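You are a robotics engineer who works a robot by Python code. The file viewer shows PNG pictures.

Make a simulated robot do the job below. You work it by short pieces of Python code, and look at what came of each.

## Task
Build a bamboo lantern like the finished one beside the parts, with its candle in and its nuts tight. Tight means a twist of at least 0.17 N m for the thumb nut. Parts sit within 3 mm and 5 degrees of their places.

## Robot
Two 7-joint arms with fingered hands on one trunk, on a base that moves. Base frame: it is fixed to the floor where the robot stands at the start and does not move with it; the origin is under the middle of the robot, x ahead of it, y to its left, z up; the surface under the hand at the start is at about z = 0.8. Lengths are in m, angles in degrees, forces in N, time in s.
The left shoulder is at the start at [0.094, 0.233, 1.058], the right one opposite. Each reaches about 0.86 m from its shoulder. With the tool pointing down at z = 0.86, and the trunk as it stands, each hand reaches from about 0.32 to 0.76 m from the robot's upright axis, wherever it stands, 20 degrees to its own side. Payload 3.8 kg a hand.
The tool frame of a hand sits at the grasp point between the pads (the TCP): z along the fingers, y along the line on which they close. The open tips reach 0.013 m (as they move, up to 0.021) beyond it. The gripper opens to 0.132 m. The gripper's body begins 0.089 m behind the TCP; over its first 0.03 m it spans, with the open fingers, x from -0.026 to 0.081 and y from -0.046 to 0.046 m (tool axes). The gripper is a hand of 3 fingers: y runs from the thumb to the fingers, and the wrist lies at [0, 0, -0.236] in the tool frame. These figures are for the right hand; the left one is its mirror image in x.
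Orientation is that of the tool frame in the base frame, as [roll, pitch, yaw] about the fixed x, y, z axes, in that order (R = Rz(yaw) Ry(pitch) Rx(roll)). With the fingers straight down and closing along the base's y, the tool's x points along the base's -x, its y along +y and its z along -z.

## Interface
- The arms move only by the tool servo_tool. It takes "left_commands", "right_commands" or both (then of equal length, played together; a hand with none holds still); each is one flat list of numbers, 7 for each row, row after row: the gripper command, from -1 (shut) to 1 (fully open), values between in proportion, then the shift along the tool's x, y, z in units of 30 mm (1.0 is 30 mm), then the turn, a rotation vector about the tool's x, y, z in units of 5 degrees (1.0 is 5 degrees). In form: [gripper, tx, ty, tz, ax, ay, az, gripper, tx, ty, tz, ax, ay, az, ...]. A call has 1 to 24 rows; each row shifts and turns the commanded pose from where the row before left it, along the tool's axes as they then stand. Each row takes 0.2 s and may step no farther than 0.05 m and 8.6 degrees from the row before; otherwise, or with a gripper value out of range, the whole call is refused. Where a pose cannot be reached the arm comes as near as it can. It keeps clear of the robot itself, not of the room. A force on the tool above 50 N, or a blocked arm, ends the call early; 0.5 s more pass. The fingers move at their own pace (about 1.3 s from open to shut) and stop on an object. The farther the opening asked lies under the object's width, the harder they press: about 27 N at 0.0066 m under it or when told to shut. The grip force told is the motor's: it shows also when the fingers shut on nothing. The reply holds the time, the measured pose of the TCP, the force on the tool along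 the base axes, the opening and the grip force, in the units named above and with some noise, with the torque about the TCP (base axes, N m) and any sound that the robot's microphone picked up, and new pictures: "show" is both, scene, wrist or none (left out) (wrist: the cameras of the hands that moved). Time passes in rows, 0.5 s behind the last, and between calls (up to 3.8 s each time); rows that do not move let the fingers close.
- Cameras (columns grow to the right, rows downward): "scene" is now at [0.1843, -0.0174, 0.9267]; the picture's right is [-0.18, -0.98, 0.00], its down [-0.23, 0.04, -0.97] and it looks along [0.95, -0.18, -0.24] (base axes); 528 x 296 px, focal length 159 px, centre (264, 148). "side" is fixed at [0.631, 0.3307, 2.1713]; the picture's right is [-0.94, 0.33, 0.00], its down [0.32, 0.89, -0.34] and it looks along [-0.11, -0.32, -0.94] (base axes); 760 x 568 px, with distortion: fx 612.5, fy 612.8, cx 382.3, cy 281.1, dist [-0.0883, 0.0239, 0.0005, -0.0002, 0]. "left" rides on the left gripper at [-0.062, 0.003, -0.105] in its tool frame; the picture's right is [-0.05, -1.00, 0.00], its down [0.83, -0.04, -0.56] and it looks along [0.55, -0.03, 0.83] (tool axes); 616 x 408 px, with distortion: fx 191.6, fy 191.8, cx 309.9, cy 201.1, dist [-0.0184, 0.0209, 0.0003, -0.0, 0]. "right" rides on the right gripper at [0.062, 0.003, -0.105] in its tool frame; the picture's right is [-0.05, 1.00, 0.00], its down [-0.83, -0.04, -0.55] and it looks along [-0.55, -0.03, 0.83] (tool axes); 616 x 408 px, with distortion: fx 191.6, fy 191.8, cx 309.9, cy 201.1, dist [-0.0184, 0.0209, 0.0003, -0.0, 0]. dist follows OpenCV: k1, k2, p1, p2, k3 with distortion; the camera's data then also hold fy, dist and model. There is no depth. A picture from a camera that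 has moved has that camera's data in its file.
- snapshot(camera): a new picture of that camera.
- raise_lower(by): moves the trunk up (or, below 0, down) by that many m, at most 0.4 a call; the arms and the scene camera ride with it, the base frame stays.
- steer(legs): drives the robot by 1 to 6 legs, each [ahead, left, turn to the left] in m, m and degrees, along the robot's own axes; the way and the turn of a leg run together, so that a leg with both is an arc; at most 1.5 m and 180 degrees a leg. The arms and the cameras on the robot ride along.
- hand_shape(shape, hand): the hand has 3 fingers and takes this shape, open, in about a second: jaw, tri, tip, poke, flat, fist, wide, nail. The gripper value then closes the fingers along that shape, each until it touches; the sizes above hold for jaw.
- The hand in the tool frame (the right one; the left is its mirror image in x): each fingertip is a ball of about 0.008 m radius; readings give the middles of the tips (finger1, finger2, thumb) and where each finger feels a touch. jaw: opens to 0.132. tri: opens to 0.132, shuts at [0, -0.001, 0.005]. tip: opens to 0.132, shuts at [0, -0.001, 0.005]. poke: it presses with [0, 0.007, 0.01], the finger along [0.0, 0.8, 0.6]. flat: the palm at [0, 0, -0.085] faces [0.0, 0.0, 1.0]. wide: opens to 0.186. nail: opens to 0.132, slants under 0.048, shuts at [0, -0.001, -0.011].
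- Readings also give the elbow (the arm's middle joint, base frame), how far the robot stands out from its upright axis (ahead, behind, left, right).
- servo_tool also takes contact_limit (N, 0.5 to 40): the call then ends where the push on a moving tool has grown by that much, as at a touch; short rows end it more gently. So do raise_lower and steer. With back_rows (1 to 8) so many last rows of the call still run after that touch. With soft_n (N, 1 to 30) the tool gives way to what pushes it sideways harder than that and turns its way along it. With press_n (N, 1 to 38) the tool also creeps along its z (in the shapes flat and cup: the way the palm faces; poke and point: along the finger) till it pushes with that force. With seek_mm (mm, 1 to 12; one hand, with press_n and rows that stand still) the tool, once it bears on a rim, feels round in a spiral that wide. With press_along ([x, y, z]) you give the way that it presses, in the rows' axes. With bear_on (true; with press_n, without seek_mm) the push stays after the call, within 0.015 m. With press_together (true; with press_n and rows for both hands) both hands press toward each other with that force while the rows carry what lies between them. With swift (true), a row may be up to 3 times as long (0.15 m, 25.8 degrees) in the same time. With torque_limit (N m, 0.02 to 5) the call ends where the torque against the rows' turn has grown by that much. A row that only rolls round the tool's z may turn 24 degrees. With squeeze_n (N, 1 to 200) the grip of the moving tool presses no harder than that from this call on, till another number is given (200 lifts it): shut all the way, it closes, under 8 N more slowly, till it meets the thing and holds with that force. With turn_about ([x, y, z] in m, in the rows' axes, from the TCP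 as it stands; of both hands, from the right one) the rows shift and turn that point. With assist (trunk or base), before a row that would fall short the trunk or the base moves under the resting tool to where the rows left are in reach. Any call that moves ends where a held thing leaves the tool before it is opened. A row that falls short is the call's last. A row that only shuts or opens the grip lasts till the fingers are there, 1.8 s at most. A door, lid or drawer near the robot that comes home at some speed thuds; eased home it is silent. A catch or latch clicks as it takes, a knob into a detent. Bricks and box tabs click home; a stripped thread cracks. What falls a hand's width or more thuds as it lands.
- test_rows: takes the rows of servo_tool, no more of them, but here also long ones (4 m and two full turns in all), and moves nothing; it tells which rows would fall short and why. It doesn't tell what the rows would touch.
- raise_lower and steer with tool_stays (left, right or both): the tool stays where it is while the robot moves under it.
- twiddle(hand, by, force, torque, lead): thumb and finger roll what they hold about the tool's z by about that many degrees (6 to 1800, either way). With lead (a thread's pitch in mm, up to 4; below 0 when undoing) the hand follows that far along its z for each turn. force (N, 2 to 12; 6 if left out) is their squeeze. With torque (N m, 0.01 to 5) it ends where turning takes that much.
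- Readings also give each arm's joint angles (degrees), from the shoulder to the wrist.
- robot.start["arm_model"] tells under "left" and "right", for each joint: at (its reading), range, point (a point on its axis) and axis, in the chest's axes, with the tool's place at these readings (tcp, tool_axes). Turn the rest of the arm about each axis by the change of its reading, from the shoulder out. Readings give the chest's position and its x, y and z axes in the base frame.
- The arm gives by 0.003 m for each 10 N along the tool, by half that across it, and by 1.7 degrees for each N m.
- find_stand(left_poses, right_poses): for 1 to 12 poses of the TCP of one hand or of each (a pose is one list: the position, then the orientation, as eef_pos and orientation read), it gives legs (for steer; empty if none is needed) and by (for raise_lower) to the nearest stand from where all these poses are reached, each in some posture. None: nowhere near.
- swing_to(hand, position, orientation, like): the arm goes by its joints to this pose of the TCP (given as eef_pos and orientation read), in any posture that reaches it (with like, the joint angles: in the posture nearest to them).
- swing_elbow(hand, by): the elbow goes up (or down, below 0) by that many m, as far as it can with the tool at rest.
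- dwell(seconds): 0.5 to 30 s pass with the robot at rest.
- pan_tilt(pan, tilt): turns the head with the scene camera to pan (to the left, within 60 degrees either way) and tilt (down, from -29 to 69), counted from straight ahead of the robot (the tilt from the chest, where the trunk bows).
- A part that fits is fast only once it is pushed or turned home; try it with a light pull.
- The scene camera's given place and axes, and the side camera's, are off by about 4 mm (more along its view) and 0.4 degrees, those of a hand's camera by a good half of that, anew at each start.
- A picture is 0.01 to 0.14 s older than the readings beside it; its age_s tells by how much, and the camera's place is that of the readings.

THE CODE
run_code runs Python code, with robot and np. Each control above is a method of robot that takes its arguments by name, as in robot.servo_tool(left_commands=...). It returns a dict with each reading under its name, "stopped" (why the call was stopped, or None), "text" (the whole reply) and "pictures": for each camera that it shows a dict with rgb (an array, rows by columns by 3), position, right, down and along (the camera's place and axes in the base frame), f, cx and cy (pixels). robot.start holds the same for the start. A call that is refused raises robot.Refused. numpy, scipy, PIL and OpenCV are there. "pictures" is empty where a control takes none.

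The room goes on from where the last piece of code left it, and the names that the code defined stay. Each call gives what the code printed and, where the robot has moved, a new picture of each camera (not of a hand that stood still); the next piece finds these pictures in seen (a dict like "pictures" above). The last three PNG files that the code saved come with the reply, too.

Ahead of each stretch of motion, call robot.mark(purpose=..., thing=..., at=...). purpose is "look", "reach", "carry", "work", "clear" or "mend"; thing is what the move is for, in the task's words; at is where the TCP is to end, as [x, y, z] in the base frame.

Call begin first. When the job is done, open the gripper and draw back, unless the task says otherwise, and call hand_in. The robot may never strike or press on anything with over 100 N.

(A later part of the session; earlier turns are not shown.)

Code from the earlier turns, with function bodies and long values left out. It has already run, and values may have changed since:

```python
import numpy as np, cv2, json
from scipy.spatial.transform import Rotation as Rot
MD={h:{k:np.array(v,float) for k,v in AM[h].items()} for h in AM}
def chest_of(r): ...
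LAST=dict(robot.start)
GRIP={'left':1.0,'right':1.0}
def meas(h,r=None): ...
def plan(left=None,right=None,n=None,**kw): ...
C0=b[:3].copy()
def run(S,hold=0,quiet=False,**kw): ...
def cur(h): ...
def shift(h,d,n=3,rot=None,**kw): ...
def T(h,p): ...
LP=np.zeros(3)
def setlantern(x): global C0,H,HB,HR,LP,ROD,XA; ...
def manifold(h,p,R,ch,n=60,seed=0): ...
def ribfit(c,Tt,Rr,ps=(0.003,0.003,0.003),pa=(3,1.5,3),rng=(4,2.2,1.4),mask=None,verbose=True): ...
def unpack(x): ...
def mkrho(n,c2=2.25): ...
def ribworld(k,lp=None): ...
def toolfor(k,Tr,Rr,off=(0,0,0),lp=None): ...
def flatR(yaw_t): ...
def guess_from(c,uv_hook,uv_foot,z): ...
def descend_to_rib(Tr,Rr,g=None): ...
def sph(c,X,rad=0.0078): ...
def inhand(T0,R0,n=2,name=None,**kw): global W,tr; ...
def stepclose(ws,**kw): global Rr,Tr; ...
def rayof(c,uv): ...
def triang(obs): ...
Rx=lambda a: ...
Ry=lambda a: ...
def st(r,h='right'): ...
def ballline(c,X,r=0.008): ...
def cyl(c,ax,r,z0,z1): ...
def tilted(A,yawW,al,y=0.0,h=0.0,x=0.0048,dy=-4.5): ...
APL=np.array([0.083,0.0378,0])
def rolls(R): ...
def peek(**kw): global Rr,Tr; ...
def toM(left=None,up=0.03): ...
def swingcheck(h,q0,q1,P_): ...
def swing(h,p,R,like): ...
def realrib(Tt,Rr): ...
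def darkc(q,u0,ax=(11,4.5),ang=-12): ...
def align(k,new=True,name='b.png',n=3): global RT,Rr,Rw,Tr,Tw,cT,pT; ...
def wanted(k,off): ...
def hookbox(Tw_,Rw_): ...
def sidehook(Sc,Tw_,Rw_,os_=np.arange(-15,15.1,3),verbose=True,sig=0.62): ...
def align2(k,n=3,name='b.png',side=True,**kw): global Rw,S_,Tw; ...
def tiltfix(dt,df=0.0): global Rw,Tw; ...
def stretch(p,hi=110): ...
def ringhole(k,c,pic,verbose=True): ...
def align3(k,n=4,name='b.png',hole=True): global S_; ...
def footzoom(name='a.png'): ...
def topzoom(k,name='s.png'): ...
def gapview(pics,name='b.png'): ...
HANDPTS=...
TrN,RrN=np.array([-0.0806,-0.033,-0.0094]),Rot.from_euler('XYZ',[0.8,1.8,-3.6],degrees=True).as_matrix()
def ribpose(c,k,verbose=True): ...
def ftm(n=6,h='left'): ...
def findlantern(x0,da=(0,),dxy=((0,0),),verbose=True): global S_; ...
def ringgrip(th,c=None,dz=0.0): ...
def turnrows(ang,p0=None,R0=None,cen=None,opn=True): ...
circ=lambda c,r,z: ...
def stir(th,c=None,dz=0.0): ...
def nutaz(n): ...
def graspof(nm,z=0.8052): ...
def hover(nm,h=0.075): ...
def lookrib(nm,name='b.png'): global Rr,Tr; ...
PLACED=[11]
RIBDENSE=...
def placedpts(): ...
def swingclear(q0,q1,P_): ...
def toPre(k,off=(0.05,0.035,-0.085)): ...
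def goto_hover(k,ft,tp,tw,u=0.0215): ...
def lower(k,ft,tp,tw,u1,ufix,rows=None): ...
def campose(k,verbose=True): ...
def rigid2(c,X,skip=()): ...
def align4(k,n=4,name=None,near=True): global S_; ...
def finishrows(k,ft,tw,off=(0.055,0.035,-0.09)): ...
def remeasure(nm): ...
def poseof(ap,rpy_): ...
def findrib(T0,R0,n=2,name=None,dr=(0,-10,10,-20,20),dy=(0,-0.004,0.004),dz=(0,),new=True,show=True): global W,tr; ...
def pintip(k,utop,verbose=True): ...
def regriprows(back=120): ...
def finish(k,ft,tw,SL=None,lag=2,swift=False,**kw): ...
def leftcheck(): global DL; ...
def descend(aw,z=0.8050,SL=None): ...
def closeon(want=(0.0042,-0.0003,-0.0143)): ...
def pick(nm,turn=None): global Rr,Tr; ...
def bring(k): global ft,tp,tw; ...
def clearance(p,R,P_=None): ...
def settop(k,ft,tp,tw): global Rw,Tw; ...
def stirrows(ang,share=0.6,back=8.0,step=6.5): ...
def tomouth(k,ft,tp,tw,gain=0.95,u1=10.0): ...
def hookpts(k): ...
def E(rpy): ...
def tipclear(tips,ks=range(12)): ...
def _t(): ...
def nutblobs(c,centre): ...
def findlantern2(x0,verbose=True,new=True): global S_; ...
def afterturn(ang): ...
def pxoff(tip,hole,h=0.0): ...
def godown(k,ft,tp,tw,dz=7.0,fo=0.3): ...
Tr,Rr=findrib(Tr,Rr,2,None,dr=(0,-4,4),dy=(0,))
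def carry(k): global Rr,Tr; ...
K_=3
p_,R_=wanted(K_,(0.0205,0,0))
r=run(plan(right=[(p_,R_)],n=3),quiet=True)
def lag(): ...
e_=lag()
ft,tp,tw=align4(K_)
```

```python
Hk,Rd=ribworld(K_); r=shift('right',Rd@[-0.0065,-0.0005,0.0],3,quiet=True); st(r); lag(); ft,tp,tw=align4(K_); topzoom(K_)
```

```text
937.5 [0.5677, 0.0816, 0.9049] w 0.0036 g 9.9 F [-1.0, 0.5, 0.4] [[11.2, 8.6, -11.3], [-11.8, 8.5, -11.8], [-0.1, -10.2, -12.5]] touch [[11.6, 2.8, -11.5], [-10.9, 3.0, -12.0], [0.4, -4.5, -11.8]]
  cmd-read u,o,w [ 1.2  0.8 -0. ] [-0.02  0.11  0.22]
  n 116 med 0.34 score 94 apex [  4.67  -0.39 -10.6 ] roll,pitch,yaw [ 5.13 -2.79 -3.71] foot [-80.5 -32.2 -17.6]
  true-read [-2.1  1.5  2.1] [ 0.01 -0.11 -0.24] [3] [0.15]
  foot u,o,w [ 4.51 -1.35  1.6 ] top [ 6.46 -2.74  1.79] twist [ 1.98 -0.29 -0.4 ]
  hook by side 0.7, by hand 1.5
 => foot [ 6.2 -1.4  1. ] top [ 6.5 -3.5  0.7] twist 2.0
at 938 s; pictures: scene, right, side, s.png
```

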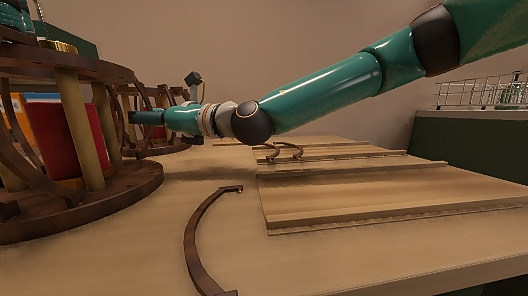

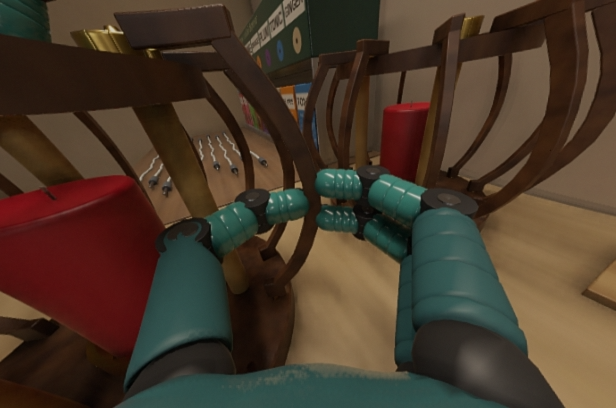

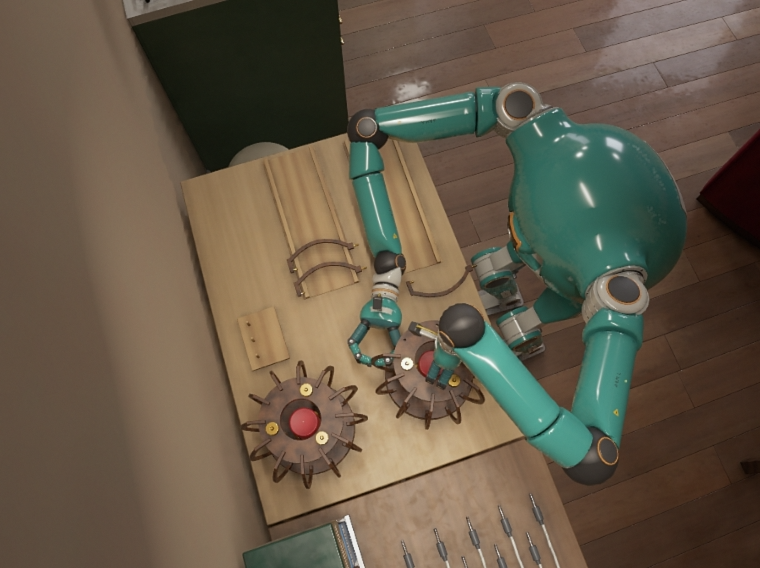

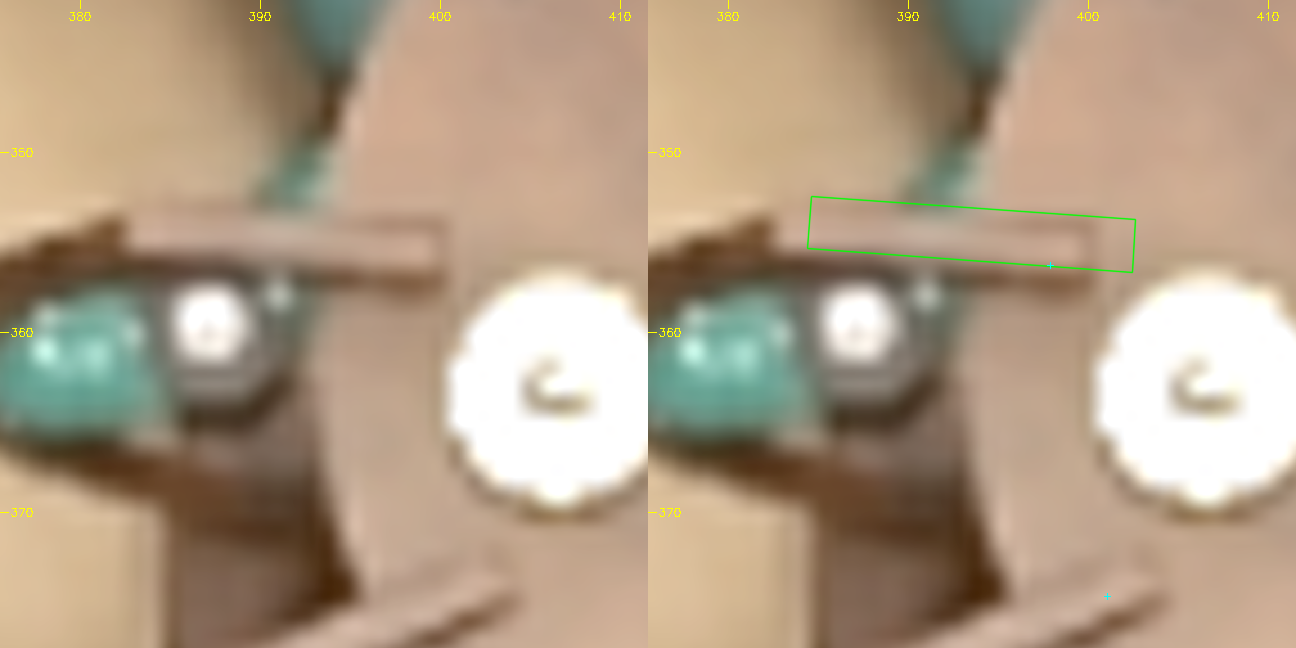

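```python
ft[0]=5.3; ANG=258.5; finish(K_,ft,tw,stirrows(ANG),lag=0); afterturn(ANG)
print(HANDPTS.round(3))
```

```text
t 941.9 stopped None
941.9 [0.4313, 0.1212, 0.9987] w 0.0677 g 0.1 F [-0.1, -0.5, 0.3] [[-11.2, 42.0, 4.3], [12.1, 40.9, 4.6], [0.9, -44.0, 3.9]] touch None
941.9 [0.561, -0.017, 0.9569] w 0.0163 g 0.1 F [-0.2, -1.5, -0.2] [[11.6, 17.3, -10.1], [-11.9, 17.0, -11.0], [0.5, -16.3, -12.9]] touch None
lantern [-15.46   7.73 257.98] nuts [0, 1] [[0.51, -0.09], [0.12, -0.19]] holes 3 [0.3  0.3  0.39]
twists [(11, -3.5), (10, -0.7), (9, -0.0), (8, 3.4), (7, -2.8), (6, -2.8), (5, -4.5), (4, -2.1), (3, -0.2)]
[[-0.021  0.017 -0.003]
 [-0.021  0.052 -0.012]
 [-0.021  0.06  -0.03 ]
 [ 0.021  0.017 -0.003]
 [ 0.021  0.052 -0.012]
 [ 0.021  0.06  -0.03 ]
 [ 0.    -0.018 -0.003]
 [ 0.    -0.052 -0.015]
 [ 0.    -0.062 -0.035]
 [-0.028 -0.046 -0.089]
 [-0.028 -0.046 -0.13 ]
 [-0.028  0.046 -0.089]
 [-0.028  0.046 -0.13 ]
 [ 0.028 -0.046 -0.089]
 [ 0.028 -0.046 -0.13 ]
 [ 0.028  0.046 -0.089]
 [ 0.028  0.046 -0.13 ]
 [ 0.085  0.    -0.1  ]
 [ 0.085  0.    -0.13 ]
 [-0.055  0.    -0.15 ]
 [-0.055  0.    -0.19 ]
 [-0.045  0.    -0.236]
 [ 0.    -0.045 -0.236]]
at 942 s; pictures: scene, right, left, side
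```

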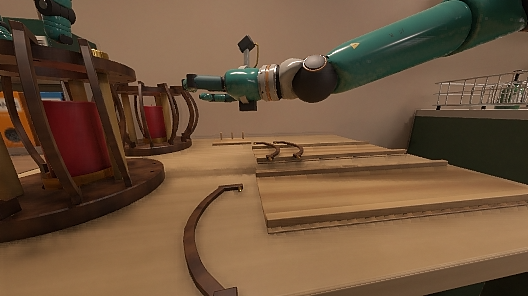

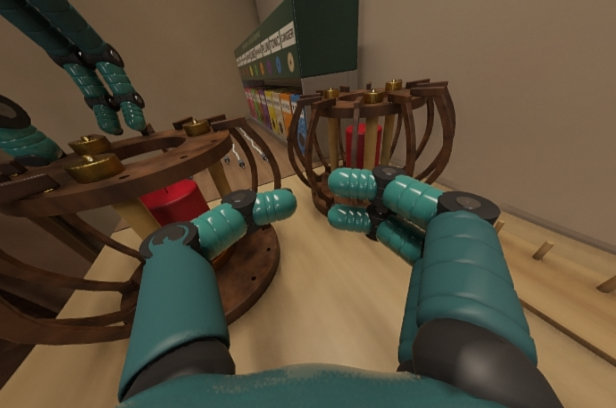

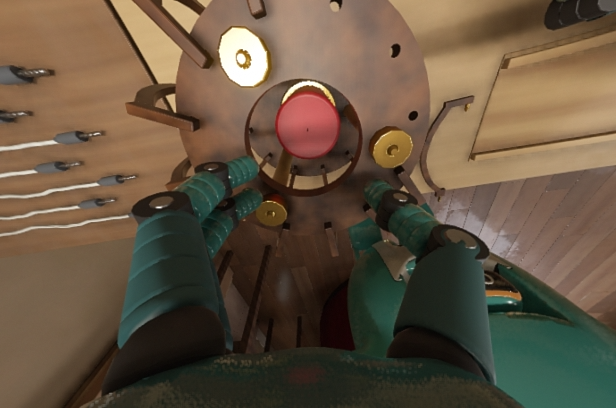

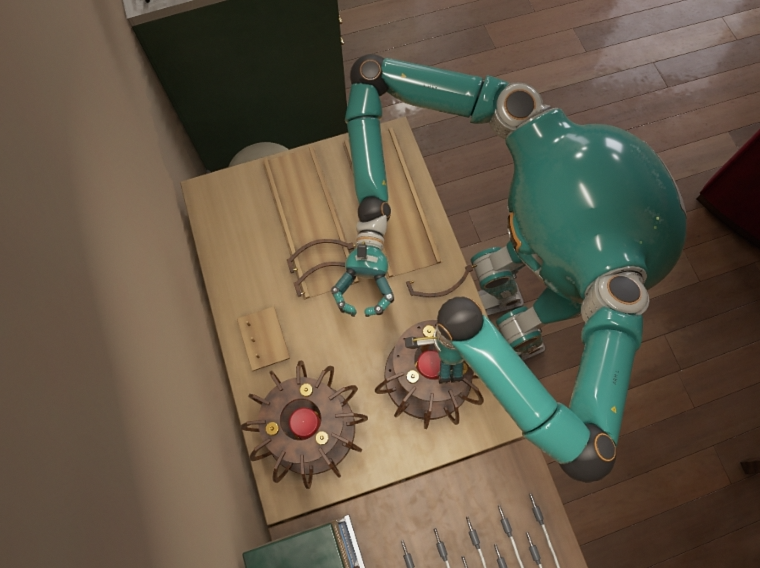

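```python
def densehand():
    L=[]
    def seg(a,b,n=8): L.extend(np.linspace(a,b,n))
    Hh=HANDPTS
    for i,j in [(0,1),(1,2),(3,4),(4,5),(6,7),(7,8),(2,11),(5,15),(9,10),(11,12),(13,14),(15,16),(9,13),(10,14),(11,15),(12,16),(9,11),(13,15),(17,18),(19,20),(20,21),(21,22),(10,22),(14,22)]: seg(Hh[i],Hh[j])
    for x in (-0.012,0.012): seg([x,-0.062,-0.035],[x,-0.05,-0.089])
    return np.array(L)
HD=densehand()
def _t():
    global PLACED
    old=list(PLACED)
    for k,ang in ((2,258),(1,288.5)):
        keep=LP.copy(); setlantern(np.r_[LP[:2],ang]); PLACED=list(range(k+1,12))
        print(k,[ (off,clearance(*toolfor(k,TrN,RrN,off=off),HD)) for off in [(0,0,0),(0.0215,0,0),(0.032,0.012,-0.028),(0.05,0.035,-0.085),(0.01,0.007,-0.033),(0.055,0.035,-0.09)]])
        print('   rib in hand',[ (off,clearance(*toolfor(k,TrN,RrN,off=off),TrN+RIBDENSE@RrN.T)[0]) for off in [(0.032,0.012,-0.028),(0.041,0.024,-0.056),(0.05,0.035,-0.085)]])
        setlantern(keep)
    PLACED=old
_t()
for h in ('left','right'): print(h,[j['range'] for j in robot.start['arm_model'][h]['joints']] if 'joints' in robot.start['arm_model'][h] else robot.start['arm_model'][h].keys())
print(LAST['left_joint angles'],LAST['right_joint angles'])
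```

```text
2 [((0, 0, 0), (np.float64(0.054), np.float64(0.035))), ((0.0215, 0, 0), (np.float64(0.053), np.float64(0.037))), ((0.032, 0.012, -0.028), (np.float64(0.08), np.float64(0.058))), ((0.05, 0.035, -0.085), (np.float64(0.096), np.float64(0.109))), ((0.01, 0.007, -0.033), (np.float64(0.081), np.float64(0.065))), ((0.055, 0.035, -0.09), (np.float64(0.096), np.float64(0.115)))]
   rib in hand [((0.032, 0.012, -0.028), np.float64(0.072)), ((0.041, 0.024, -0.056), np.float64(0.101)), ((0.05, 0.035, -0.085), np.float64(0.114))]
1 [((0, 0, 0), (np.float64(0.015), np.float64(0.034))), ((0.0215, 0, 0), (np.float64(0.013), np.float64(0.036))), ((0.032, 0.012, -0.028), (np.float64(0.023), np.float64(0.056))), ((0.05, 0.035, -0.085), (np.float64(0.037), np.float64(0.107))), ((0.01, 0.007, -0.033), (np.float64(0.016), np.float64(0.063))), ((0.055, 0.035, -0.09), (np.float64(0.039), np.float64(0.113)))]
   rib in hand [((0.032, 0.012, -0.028), np.float64(0.064)), ((0.041, 0.024, -0.056), np.float64(0.063)), ((0.05, 0.035, -0.085), np.float64(0.058))]
left dict_keys(['at', 'range', 'point', 'axis', 'slides', 'tcp', 'tool_axes'])
right dict_keys(['at', 'range', 'point', 'axis', 'slides', 'tcp', 'tool_axes'])
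[128.1, 79.6, -66.0, 115.8, -64.4, 102.6, -35.7] [111.8, 64.3, -93.1, 116.5, -55.0, -22.9, -122.9]
at 942 s; pictures: none, as the robot has not moved
```

```python
K_=2; pick('F1'); bring(K_); lag()
```

```text
side F1 [0.1 0.  0. ] (np.int64(135), np.float64(0.1370498483907603))
  swing [125.  61. -86.  84. -78.  89. -35.] [0.836 0.141 0.225]
t 945.2 stopped: None
  right [0.5895, -0.2644, 0.8797] [178.2, 0.0, -5.1] F [1.0, -0.8, 0.3] T [0.0, -0.01, -0.01] w 0.0181 g 0.0 q [123.0, 61.5, -83.6, 84.5, -78.8, 90.1, -35.0]
  n 139 med 0.22 score 132 apex [ 4.04 -2.15 63.49] roll,pitch,yaw [ 2.06 -0.82 -4.54] foot [-81.7 -33.2  61.1]
  apex by reading [ 0.5935 -0.2646  0.8162] yaw -0.6 side [ 0.5943 -0.2641  0.8215] cmd-read [-0.1 -0.8  0.5]
946.8 [0.5897, -0.266, 0.8039] w 0.0181 g 0.1 F [0.6, -0.1, 0.3] [[11.6, 17.3, -10.1], [-11.9, 17.0, -11.0], [0.4, -19.3, -11.9]] touch None
  n 127 med 0.22 score 101 apex [  3.32   0.35 -13.45] roll,pitch,yaw [ 2.51  0.21 -3.51] foot [-81.8 -32.3 -14.6]
949.5 [0.5897, -0.2661, 0.8037] w 0.0066 g 5.1 F [-0.9, -0.3, 0.0] [[12.1, 10.0, -11.8], [-12.1, 11.2, -12.1], [0.2, -10.8, -13.2]] touch [[9.9, 3.6, -11.5], [-9.8, 4.2, -11.8], [0.4, -2.9, -12.7]]
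  n 112 med 0.23 score 94 apex [  2.61  -0.16 -13.25] roll,pitch,yaw [ 4.2   0.41 -3.73] foot [-82.7 -32.4 -15. ]
  rows 13 rib z [0.826 0.847 0.869 0.887 0.905 0.92  0.927 0.928 0.925 0.921 0.917 0.915 0.914]
952.6 [0.5192, -0.1014, 0.9446] w 0.0039 g 9.3 F [0.6, -0.4, 0.1] [[12.2, 9.1, -10.8], [-11.7, 8.8, -11.5], [-0.2, -10.1, -13.0]] touch [[11.2, 3.3, -12.3], [-9.4, 2.5, -11.0], [0.1, -4.3, -13.1]]
  n 107 med 0.19 score 100 apex [  3.76  -0.17 -14.24] roll,pitch,yaw [ 2.79  0.61 -2.18] foot [-80.6 -34.8 -15. ]
  swing [ 115.   62.  -98.  116.  -53.  -29. -125.] [0.899 0.126 0.226] [0.857 0.125 0.242] ribs 0.073
955.1 [0.5638, -0.0097, 0.9521] w 0.0042 g 10.1 F [-0.9, -0.5, -0.6] [[12.2, 9.1, -10.8], [-11.7, 8.8, -11.5], [-0.2, -10.1, -13.0]] touch [[10.2, 2.9, -12.0], [-9.6, 2.7, -11.8], [-0.1, -3.4, -12.7]]
  n 113 med 0.24 score 102 apex [  3.18  -0.44 -12.98] roll,pitch,yaw [ 4.55  0.65 -2.32] foot [-81.3 -34.8 -14.8]
  true-read [-0.3 -0.1  0.9] [-0.05 -0.17 -0.29] [1, 2] [0.02 0.2 ]
  foot u,o,w [ 49.67  35.6  -82.16] top [ 51.55  34.43 -83.59] twist [ 1.38  0.28 -0.33]
  ring hole alone [-0.2 -0.5 -0.2] fit [ 0.  -0.5 -0.3] 2
 => foot [ 51.4  35.5 -82.8] top [ 51.6  33.2 -83.4] twist 1.4
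956.8 [0.5716, 0.0816, 0.9206] w 0.0042 g 10.0 F [0.5, -0.3, -0.5] [[12.2, 9.1, -10.8], [-11.7, 8.8, -11.5], [-0.2, -10.1, -13.0]] touch [[10.6, 2.5, -11.8], [-9.7, 4.1, -11.8], [-0.3, -4.0, -13.2]]
  n 112 med 0.24 score 101 apex [  3.27  -0.39 -13.05] roll,pitch,yaw [ 4.5   0.62 -2.44] foot [-81.3 -34.6 -14.8]
  true-read [-1.   0.1  1. ] [-0.05 -0.14 -0.25] [2] [0.02]
  foot u,o,w [18.86  1.09  2.95] top [20.93  1.99  2.28] twist [1.16 0.02 0.45]
  hook by side 2.2, by hand 2.4
  ring hole do -1.0 contrast 14
 => foot [20.6  1.   2.4] top [20.9  1.7  2.2] twist 1.2
  pin tip px [276.3 298.6] (model [277.5 299.4]) contrast 0.10 -> h,o,w [4.9 0.3 2.9]
  cmd-read u,o,w [ 0.7 -0.3 -2. ] [ 0.3  -0.17  0.01]
at 957 s; pictures: scene, right, side, a.png, s.png
```

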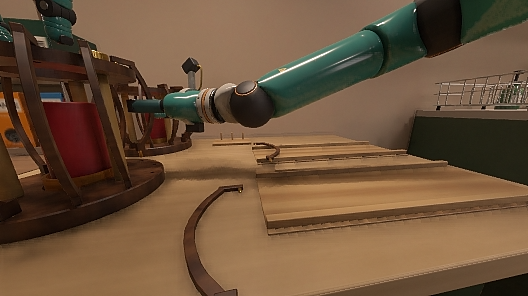

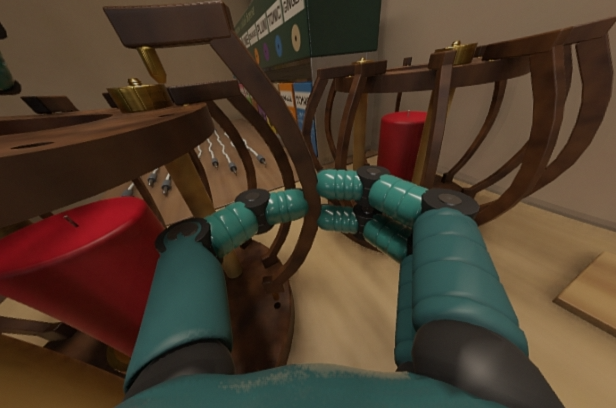

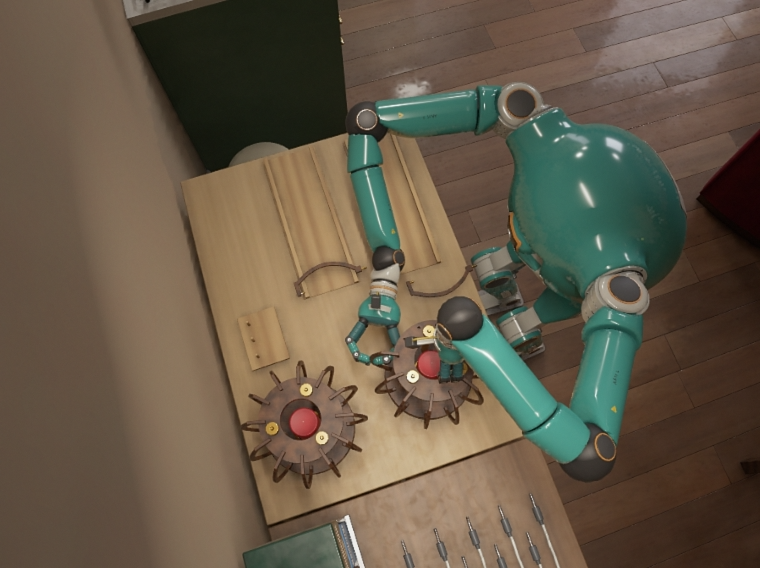

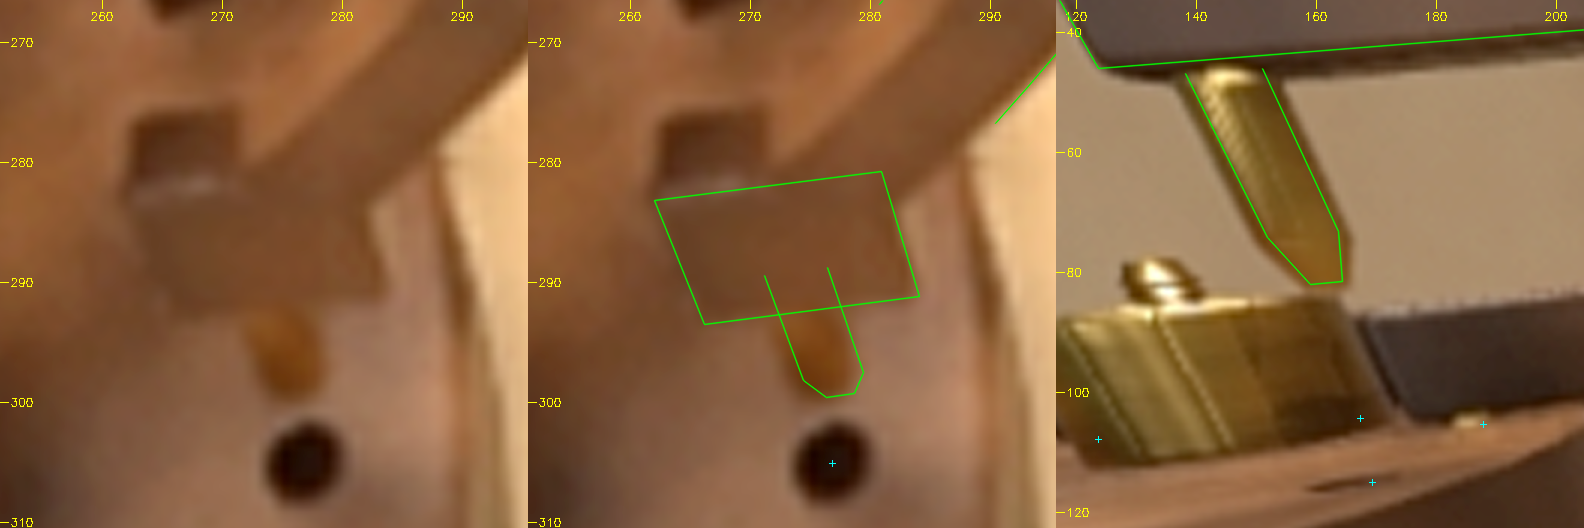

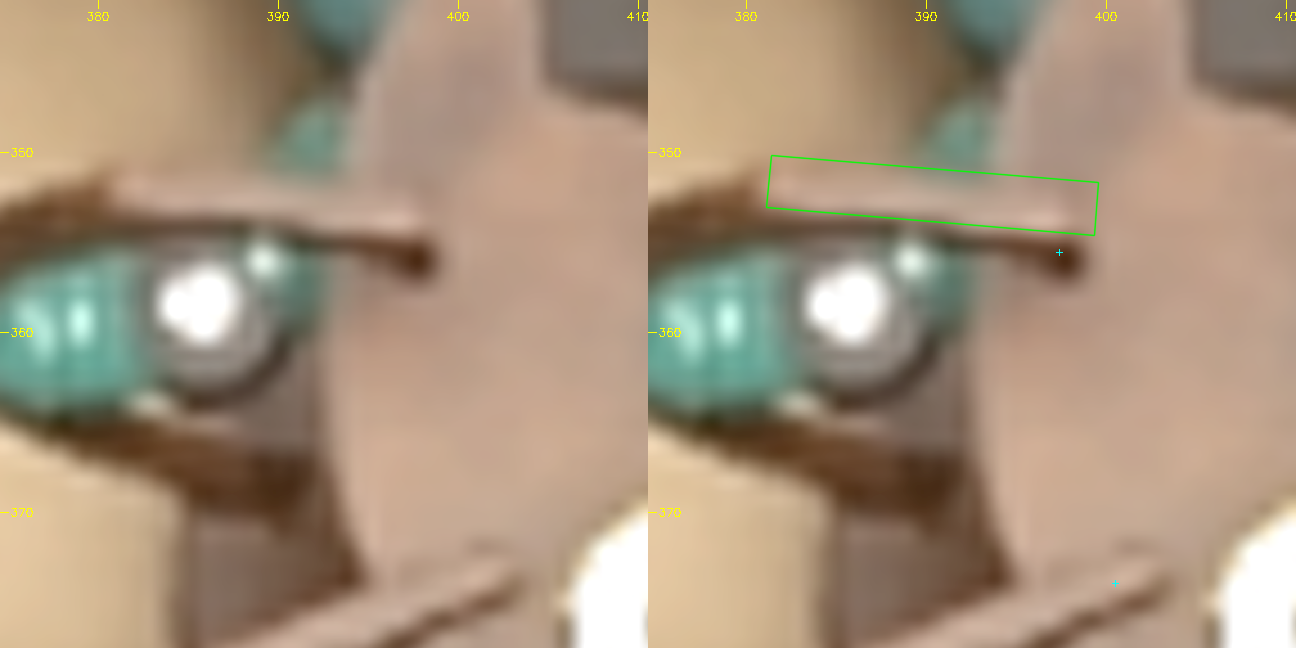

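```python
ft=np.array([20.6,0.5,1.3]); tp=np.array([20.9,2.1,0.9]); lower(K_,ft,tp,tw,12.8,18.8); lag(); ft,tp,tw=align4(K_); footzoom(); topzoom(K_)
```

```text
958.0 [0.5673, 0.0811, 0.9151] w 0.0042 g 9.7 F [-0.4, -0.3, 0.3] [[12.2, 9.1, -10.8], [-11.7, 8.8, -11.5], [-0.2, -10.1, -13.0]] touch [[10.9, 3.0, -11.5], [-10.5, 2.8, -12.4], [1.1, -3.6, -12.9]]
  cmd-read u,o,w [-1.2  2.1 -0.8] [0.18 0.02 0.05]
  n 101 med 0.25 score 89 apex [  3.4   -0.32 -12.59] roll,pitch,yaw [ 5.08  0.49 -2.59] foot [-81.2 -34.3 -14.9]
  true-read [-1.1 -0.5  1.1] [-0.06 -0.14 -0.25] [1, 2] [0.03 0.16]
  foot u,o,w [13.18 -1.16 -0.59] top [15.06 -2.34 -0.19] twist [ 1.85 -0.46 -0.31]
  hook by side -0.0, by hand -0.0
  ring hole do -2.4 contrast 5
 => foot [14.9 -1.3 -1.2] top [15.1 -2.8 -0. ] twist 1.9
at 958 s; pictures: scene, right, side, a.png, s.png
```

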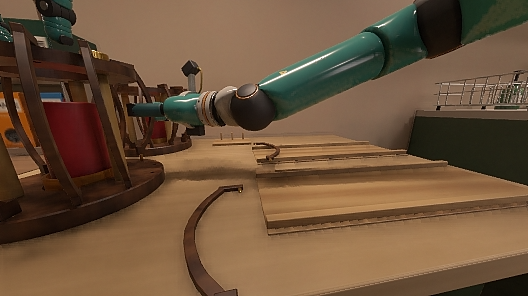

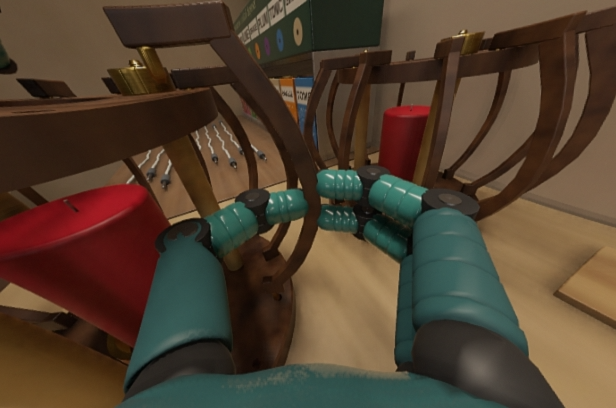

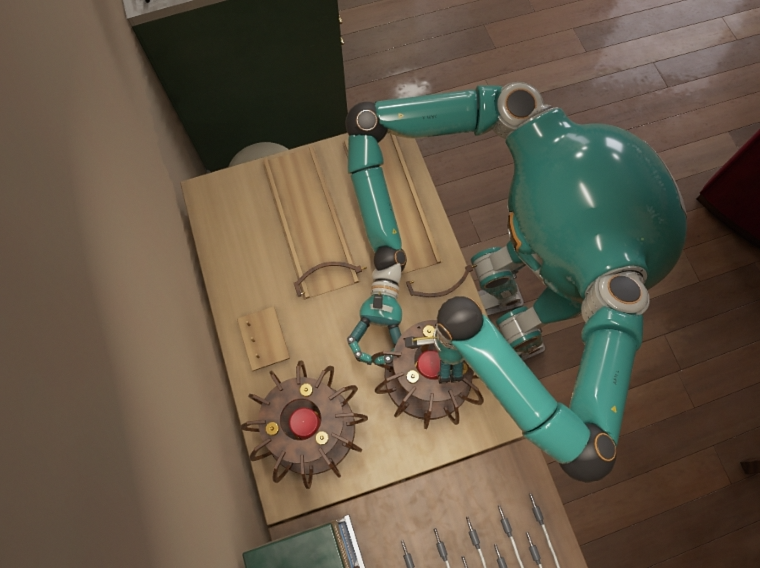

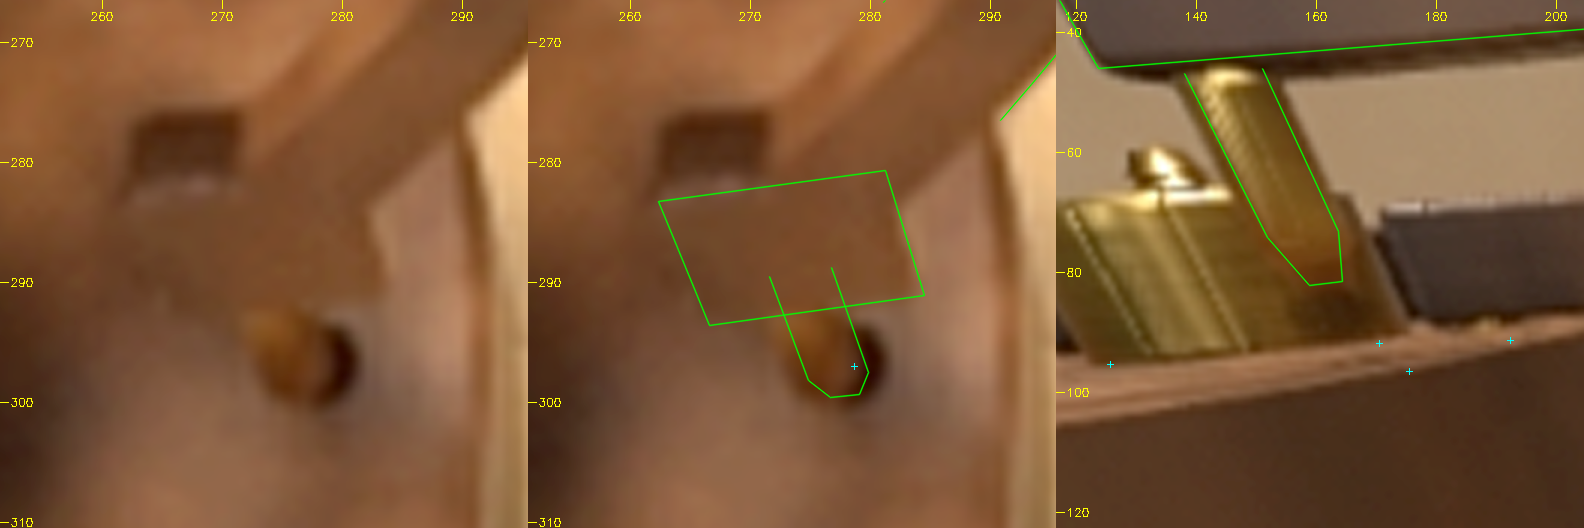

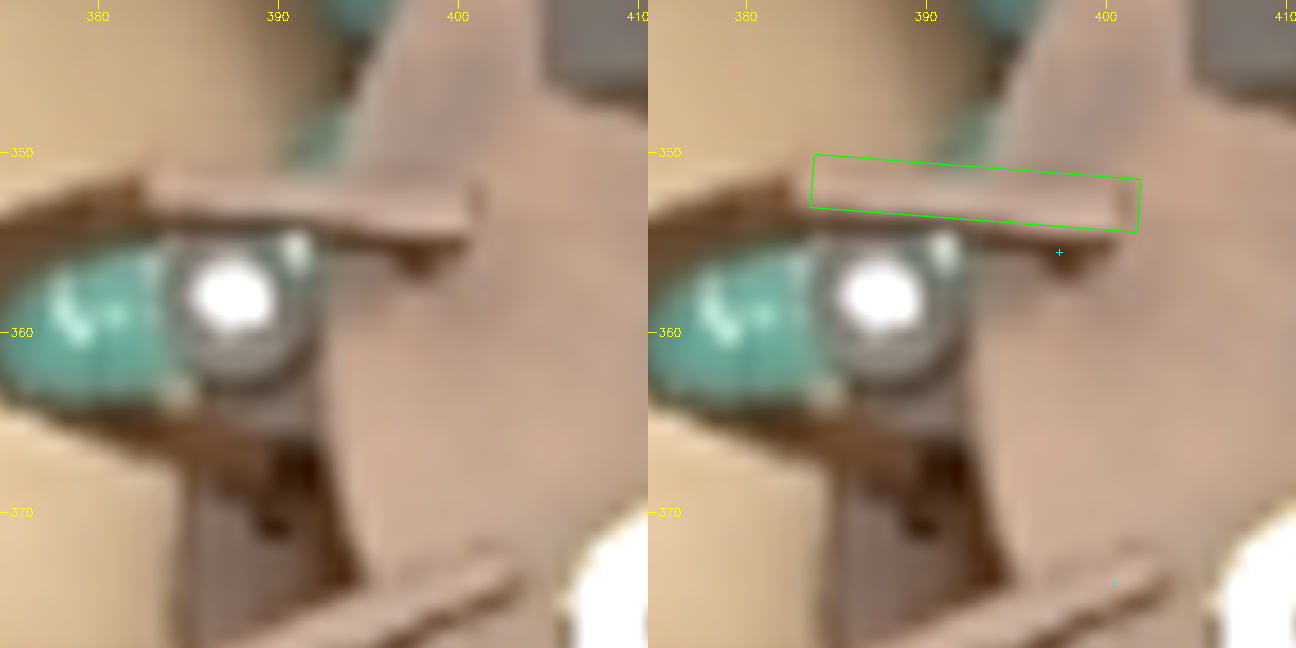

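```python
settop(K_,[15.0,-0.3,-1.4],[15.1,-0.9,-0.3],0.0); p_,R_=wanted(K_,(0.015,0,0)); g=GRIP['right']; print((p_-cur('right')[0])*1e3)
r=run({'right':[(p_+[0,0,0.0005],R_,g),(p_-[0,0,0.0005],R_,g),(p_-[0,0,0.0018],R_,g)]},quiet=True); st(r); lag(); ft,tp,tw=align4(K_); footzoom(); topzoom(K_)
```

```text
[ 0.911   0.4903 -0.04  ]
958.8 [0.5687, 0.0793, 0.9129] w 0.0042 g 10.3 F [0.3, -0.3, 0.3] [[12.2, 9.1, -10.8], [-11.7, 8.8, -11.5], [-0.2, -10.1, -13.0]] touch [[10.3, 3.4, -11.9], [-9.9, 2.9, -11.9], [-0.3, -4.4, -13.1]]
  cmd-read u,o,w [-0.9  0.6  1.1] [-0.01 -0.02  0.02]
  n 113 med 0.26 score 99 apex [  3.45  -0.36 -12.92] roll,pitch,yaw [ 4.54  0.81 -2.47] foot [-81.1 -34.5 -14.4]
  true-read [-1.2  0.1  1.6] [-0.03 -0.13 -0.27] [1, 2] [0.07 0.35]
  foot u,o,w [11.66 -0.07 -0.06] top [13.63 -0.19 -1.63] twist [1.47 0.33 0.06]
  hook by side -1.7, by hand -1.5
 => foot [13.4 -0.2 -0.7] top [13.6 -0.5 -1.7] twist 1.5
at 959 s; pictures: scene, right, side, a.png, s.png
```

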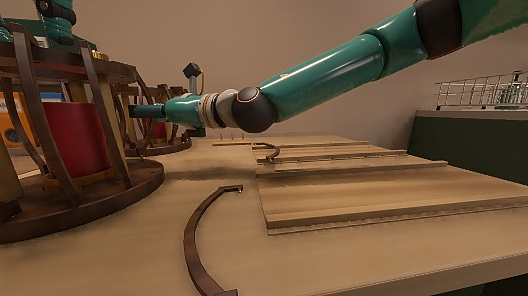

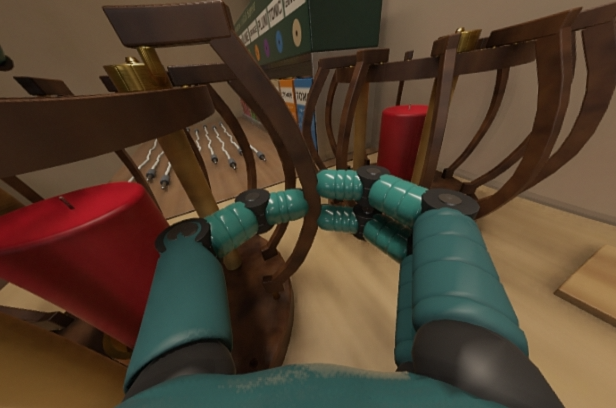

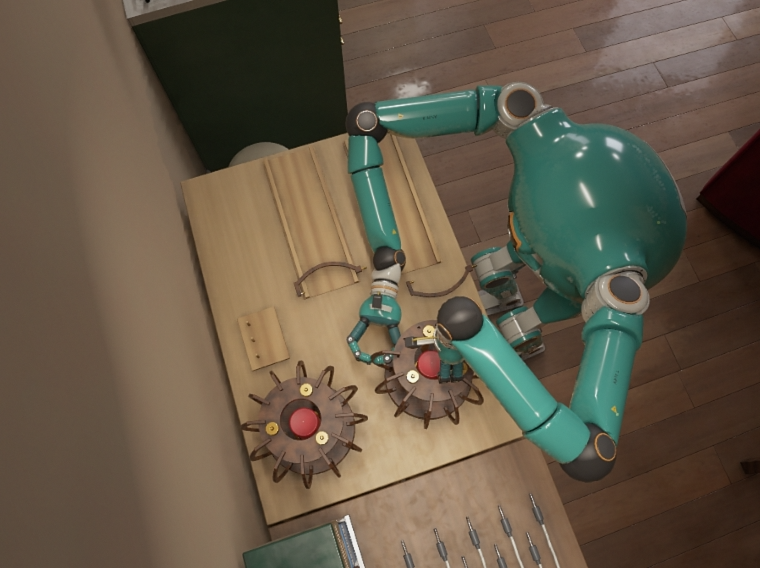

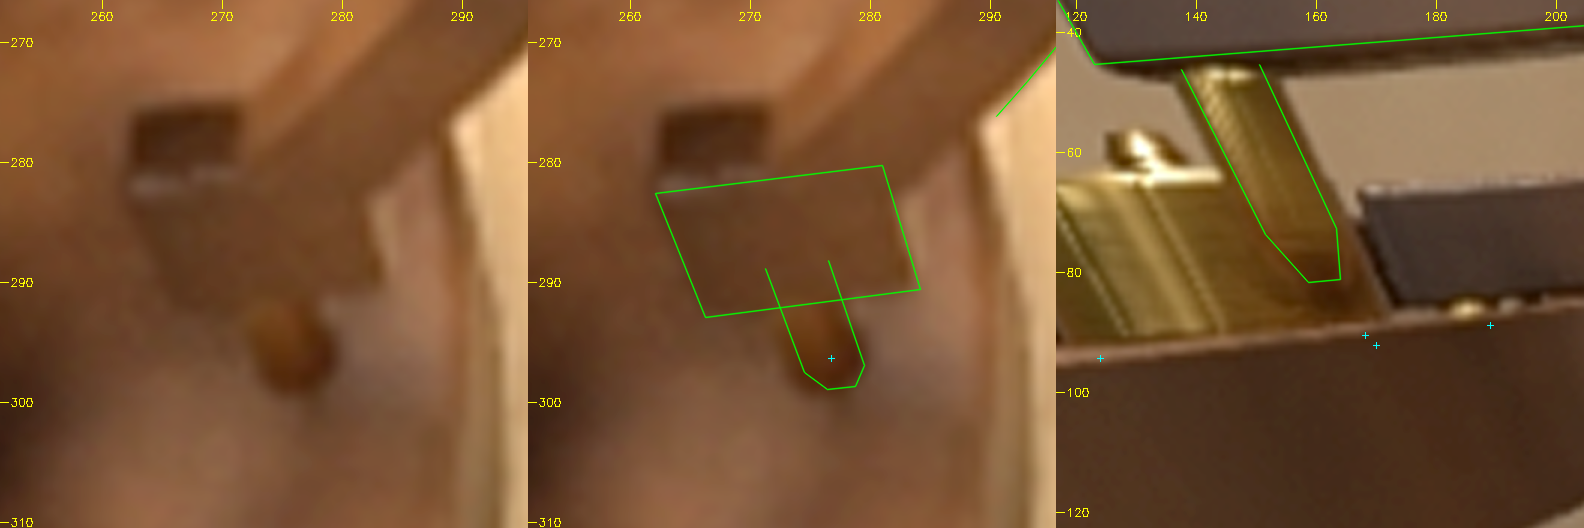

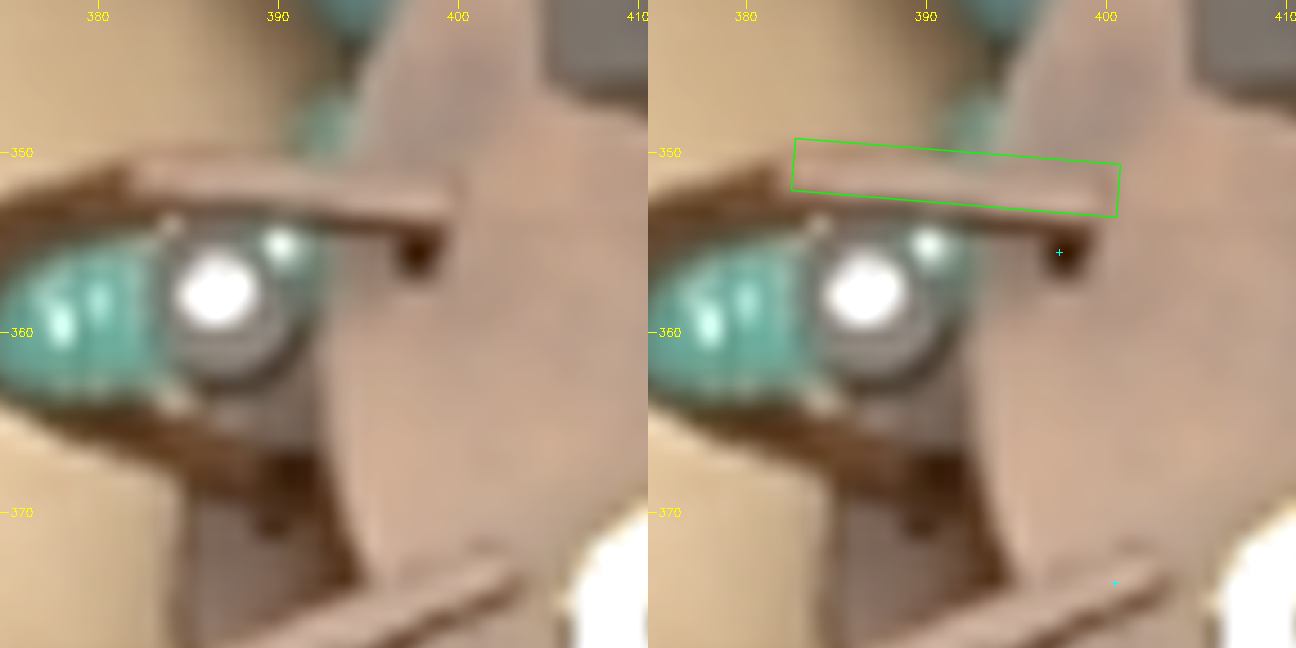

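```python
godown(K_,np.zeros(3),np.array([13.2,0.7,-1.1]),1.5,dz=6.0); lag(); ft,tp,tw=align4(K_); topzoom(K_)
```

```text
move [-0.1  0.7 -0.3]
960.3 [0.5706, 0.0809, 0.9065] w 0.0013 g 10.0 F [0.7, 0.0, 0.4] [[12.1, 7.0, -12.1], [-11.8, 6.9, -11.4], [0.5, -8.8, -13.5]] touch [[10.8, 2.2, -12.0], [-9.6, 2.4, -12.0], [1.1, -4.1, -12.4]]
  cmd-read u,o,w [-0.8 -0.7 -0.6] [ 0.08  0.05 -0.08]
  n 108 med 0.27 score 94 apex [  3.44  -0.69 -13.04] roll,pitch,yaw [ 6.32  0.64 -2.73] foot [-81.3 -34.4 -15.8]
  true-read [-2.1  0.5  1.2] [-0.03 -0.1  -0.24] [1] [0.02]
  foot u,o,w [4.75 0.23 0.1 ] top [ 6.64 -0.88 -0.36] twist [ 3.2  -0.26 -0.3 ]
  hook by side 0.1, by hand -0.2
 => foot [ 6.4  0.1 -0.5] top [ 6.6 -1.5  0.1] twist 3.2
at 960 s; pictures: scene, right, side, s.png
```

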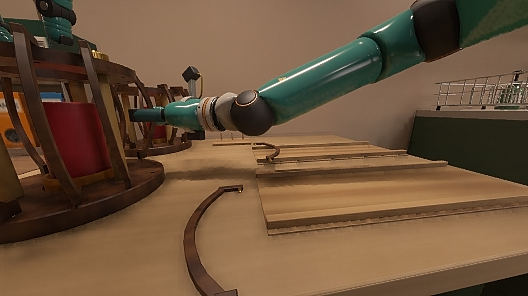

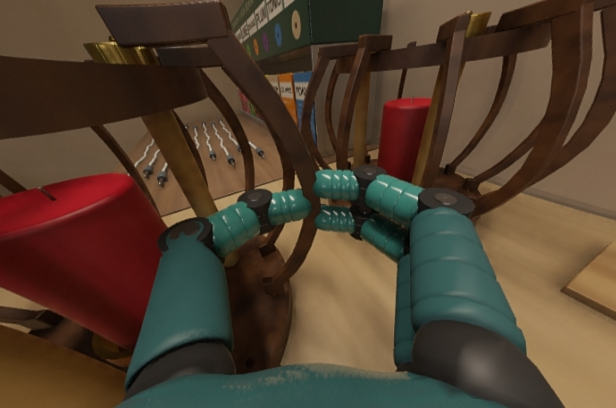

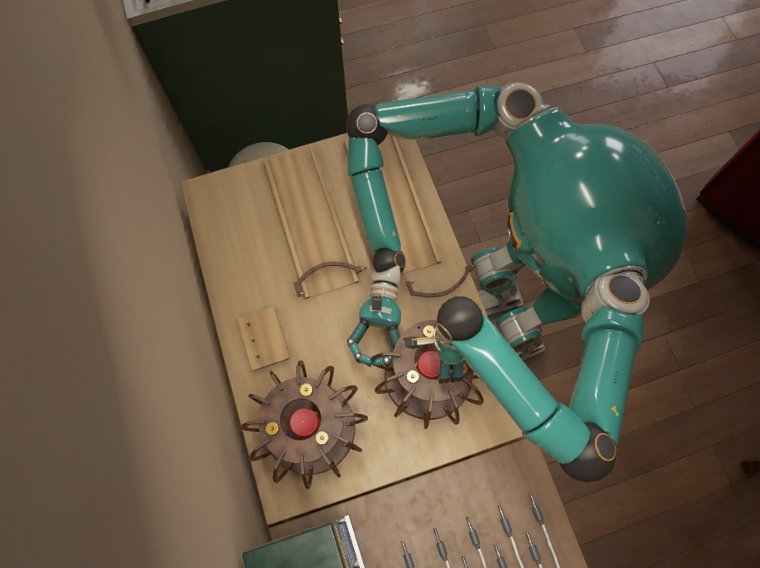

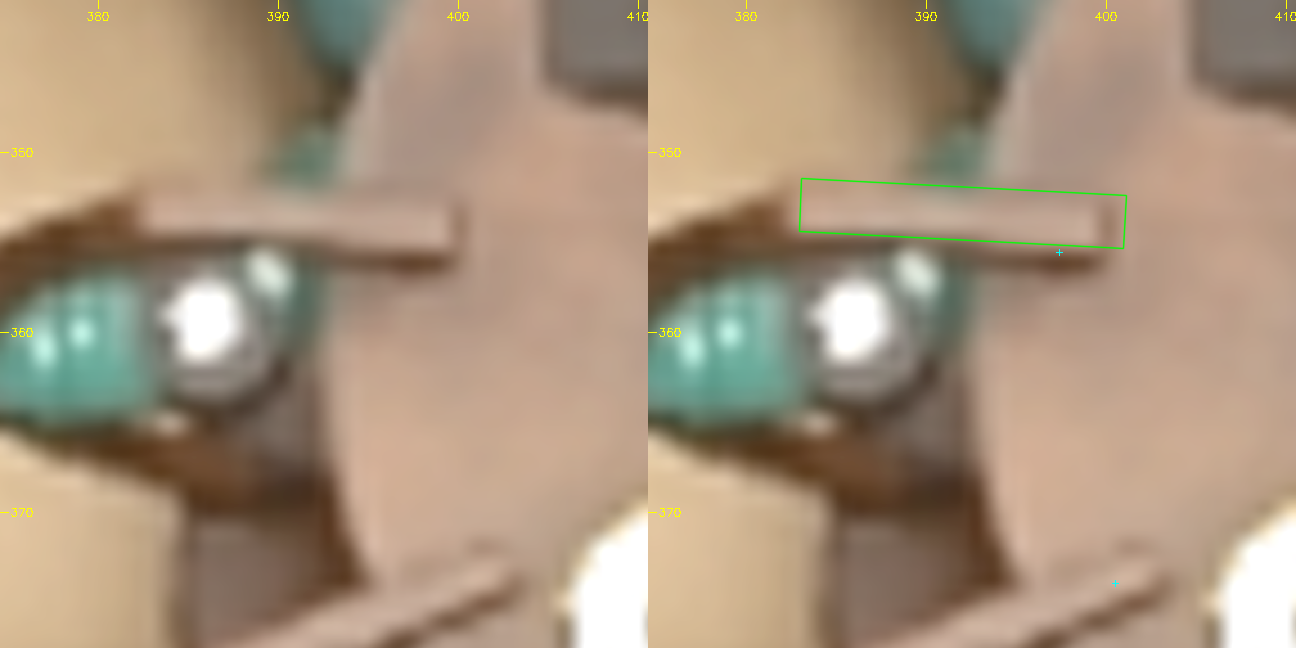

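```python
print(MD['right']['range'].T, MD['left']['range'].T)
ch_=chest_of(LAST)
def radialpose(phi,tilt=0.0,back=0.0,du=0.0):
    o=np.array([np.cos(np.radians(phi)),np.sin(np.radians(phi)),0]); u=np.array([0,0,1.0]); t=np.radians(tilt)
    z=-o*np.cos(t)-u*np.sin(t); x=u*np.cos(t)-o*np.sin(t); R=np.c_[x,np.cross(z,x),z]; ap=C0+o*(0.0858+0.0378)+u*(0.083+du)
    return ap+z*(0.0125-back),R
def bestq(h,p,R,n=40):
    M=manifold(h,T(h,p),R,ch_,n); M=[m for m in M if m[1][2]>0.86]
    M.sort(key=lambda m:-m[2]); return M
def _t():
    for phi in (-55,-70,-85,-100):
        for tilt in (0,15):
            M=bestq('right',*radialpose(phi,tilt)); print('radial',phi,tilt,len(M),[(m[0].round(0).tolist(),m[1].round(2).tolist(),round(m[2])) for m in M[:2]])
    keep=LP.copy()
    for ang in (258,273):
        setlantern(np.r_[LP[:2],ang]); M=bestq('right',*toolfor(1,TrN,RrN)); print('tang',ang,len(M),[(m[0].round(0).tolist(),m[1].round(2).tolist(),round(m[2])) for m in M[:2]])
    setlantern(keep)
_t()
```

```text
[[ -66.  -23. -147.    2. -164. -115. -172.]
 [ 170.  147.  147.  144.  164.  115.  172.]] [[ -66.  -23. -147.    2. -164. -115. -172.]
 [ 170.  147.  147.  144.  164.  115.  172.]]
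radial -55 0 39 [([92.0, 21.0, -39.0, 46.0, 140.0, -91.0, 2.0], [0.39, -0.31, 0.91], 24), ([118.0, 27.0, -116.0, 47.0, 32.0, 88.0, 152.0], [0.42, -0.3, 1.03], 20)]
radial -55 15 40 [([96.0, 25.0, -43.0, 54.0, 131.0, -88.0, 9.0], [0.4, -0.33, 0.94], 27), ([98.0, 27.0, -49.0, 54.0, 137.0, -85.0, 7.0], [0.41, -0.33, 0.95], 27)]
radial -70 0 34 [([76.0, 33.0, -36.0, 81.0, 135.0, -64.0, 13.0], [0.35, -0.4, 0.86], 29), ([123.0, 44.0, -119.0, 82.0, 42.0, 63.0, 136.0], [0.41, -0.38, 1.08], 28)]
radial -70 15 38 [([82.0, 36.0, -38.0, 85.0, 123.0, -66.0, 26.0], [0.37, -0.41, 0.89], 41), ([83.0, 38.0, -41.0, 85.0, 125.0, -64.0, 25.0], [0.37, -0.41, 0.9], 39)]
radial -85 0 32 [([112.0, 57.0, -102.0, 106.0, 47.0, 35.0, 122.0], [0.39, -0.47, 1.05], 38), ([102.0, 58.0, -89.0, 106.0, 32.0, 30.0, 134.0], [0.38, -0.48, 1.02], 38)]
radial -85 15 37 [([77.0, 48.0, -44.0, 109.0, 111.0, -41.0, 45.0], [0.34, -0.47, 0.9], 35), ([77.0, 48.0, -44.0, 109.0, -69.0, 41.0, -135.0], [0.34, -0.47, 0.9], 35)]
radial -100 0 34 [([68.0, 52.0, -52.0, 124.0, 75.0, -9.0, 75.0], [0.3, -0.5, 0.88], 20), ([69.0, 53.0, -53.0, 124.0, 74.0, -8.0, 77.0], [0.31, -0.5, 0.88], 20)]
radial -100 15 34 [([140.0, 54.0, -129.0, 127.0, 114.0, 33.0, 72.0], [0.38, -0.42, 1.18], 17), ([76.0, 54.0, -51.0, 127.0, 63.0, -27.0, 97.0], [0.33, -0.5, 0.91], 17)]
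tang 258 20 [([137.0, 27.0, -125.0, 122.0, -10.0, -87.0, -127.0], [0.41, -0.28, 1.14], 22), ([131.0, 31.0, -119.0, 123.0, -13.0, -86.0, -135.0], [0.42, -0.31, 1.11], 21)]
tang 273 26 [([128.0, 39.0, -118.0, 115.0, -30.0, -62.0, -130.0], [0.42, -0.35, 1.1], 29), ([121.0, 42.0, -110.0, 115.0, -30.0, -58.0, -138.0], [0.42, -0.37, 1.07], 29)]
at 960 s; pictures: none, as the robot has not moved
```

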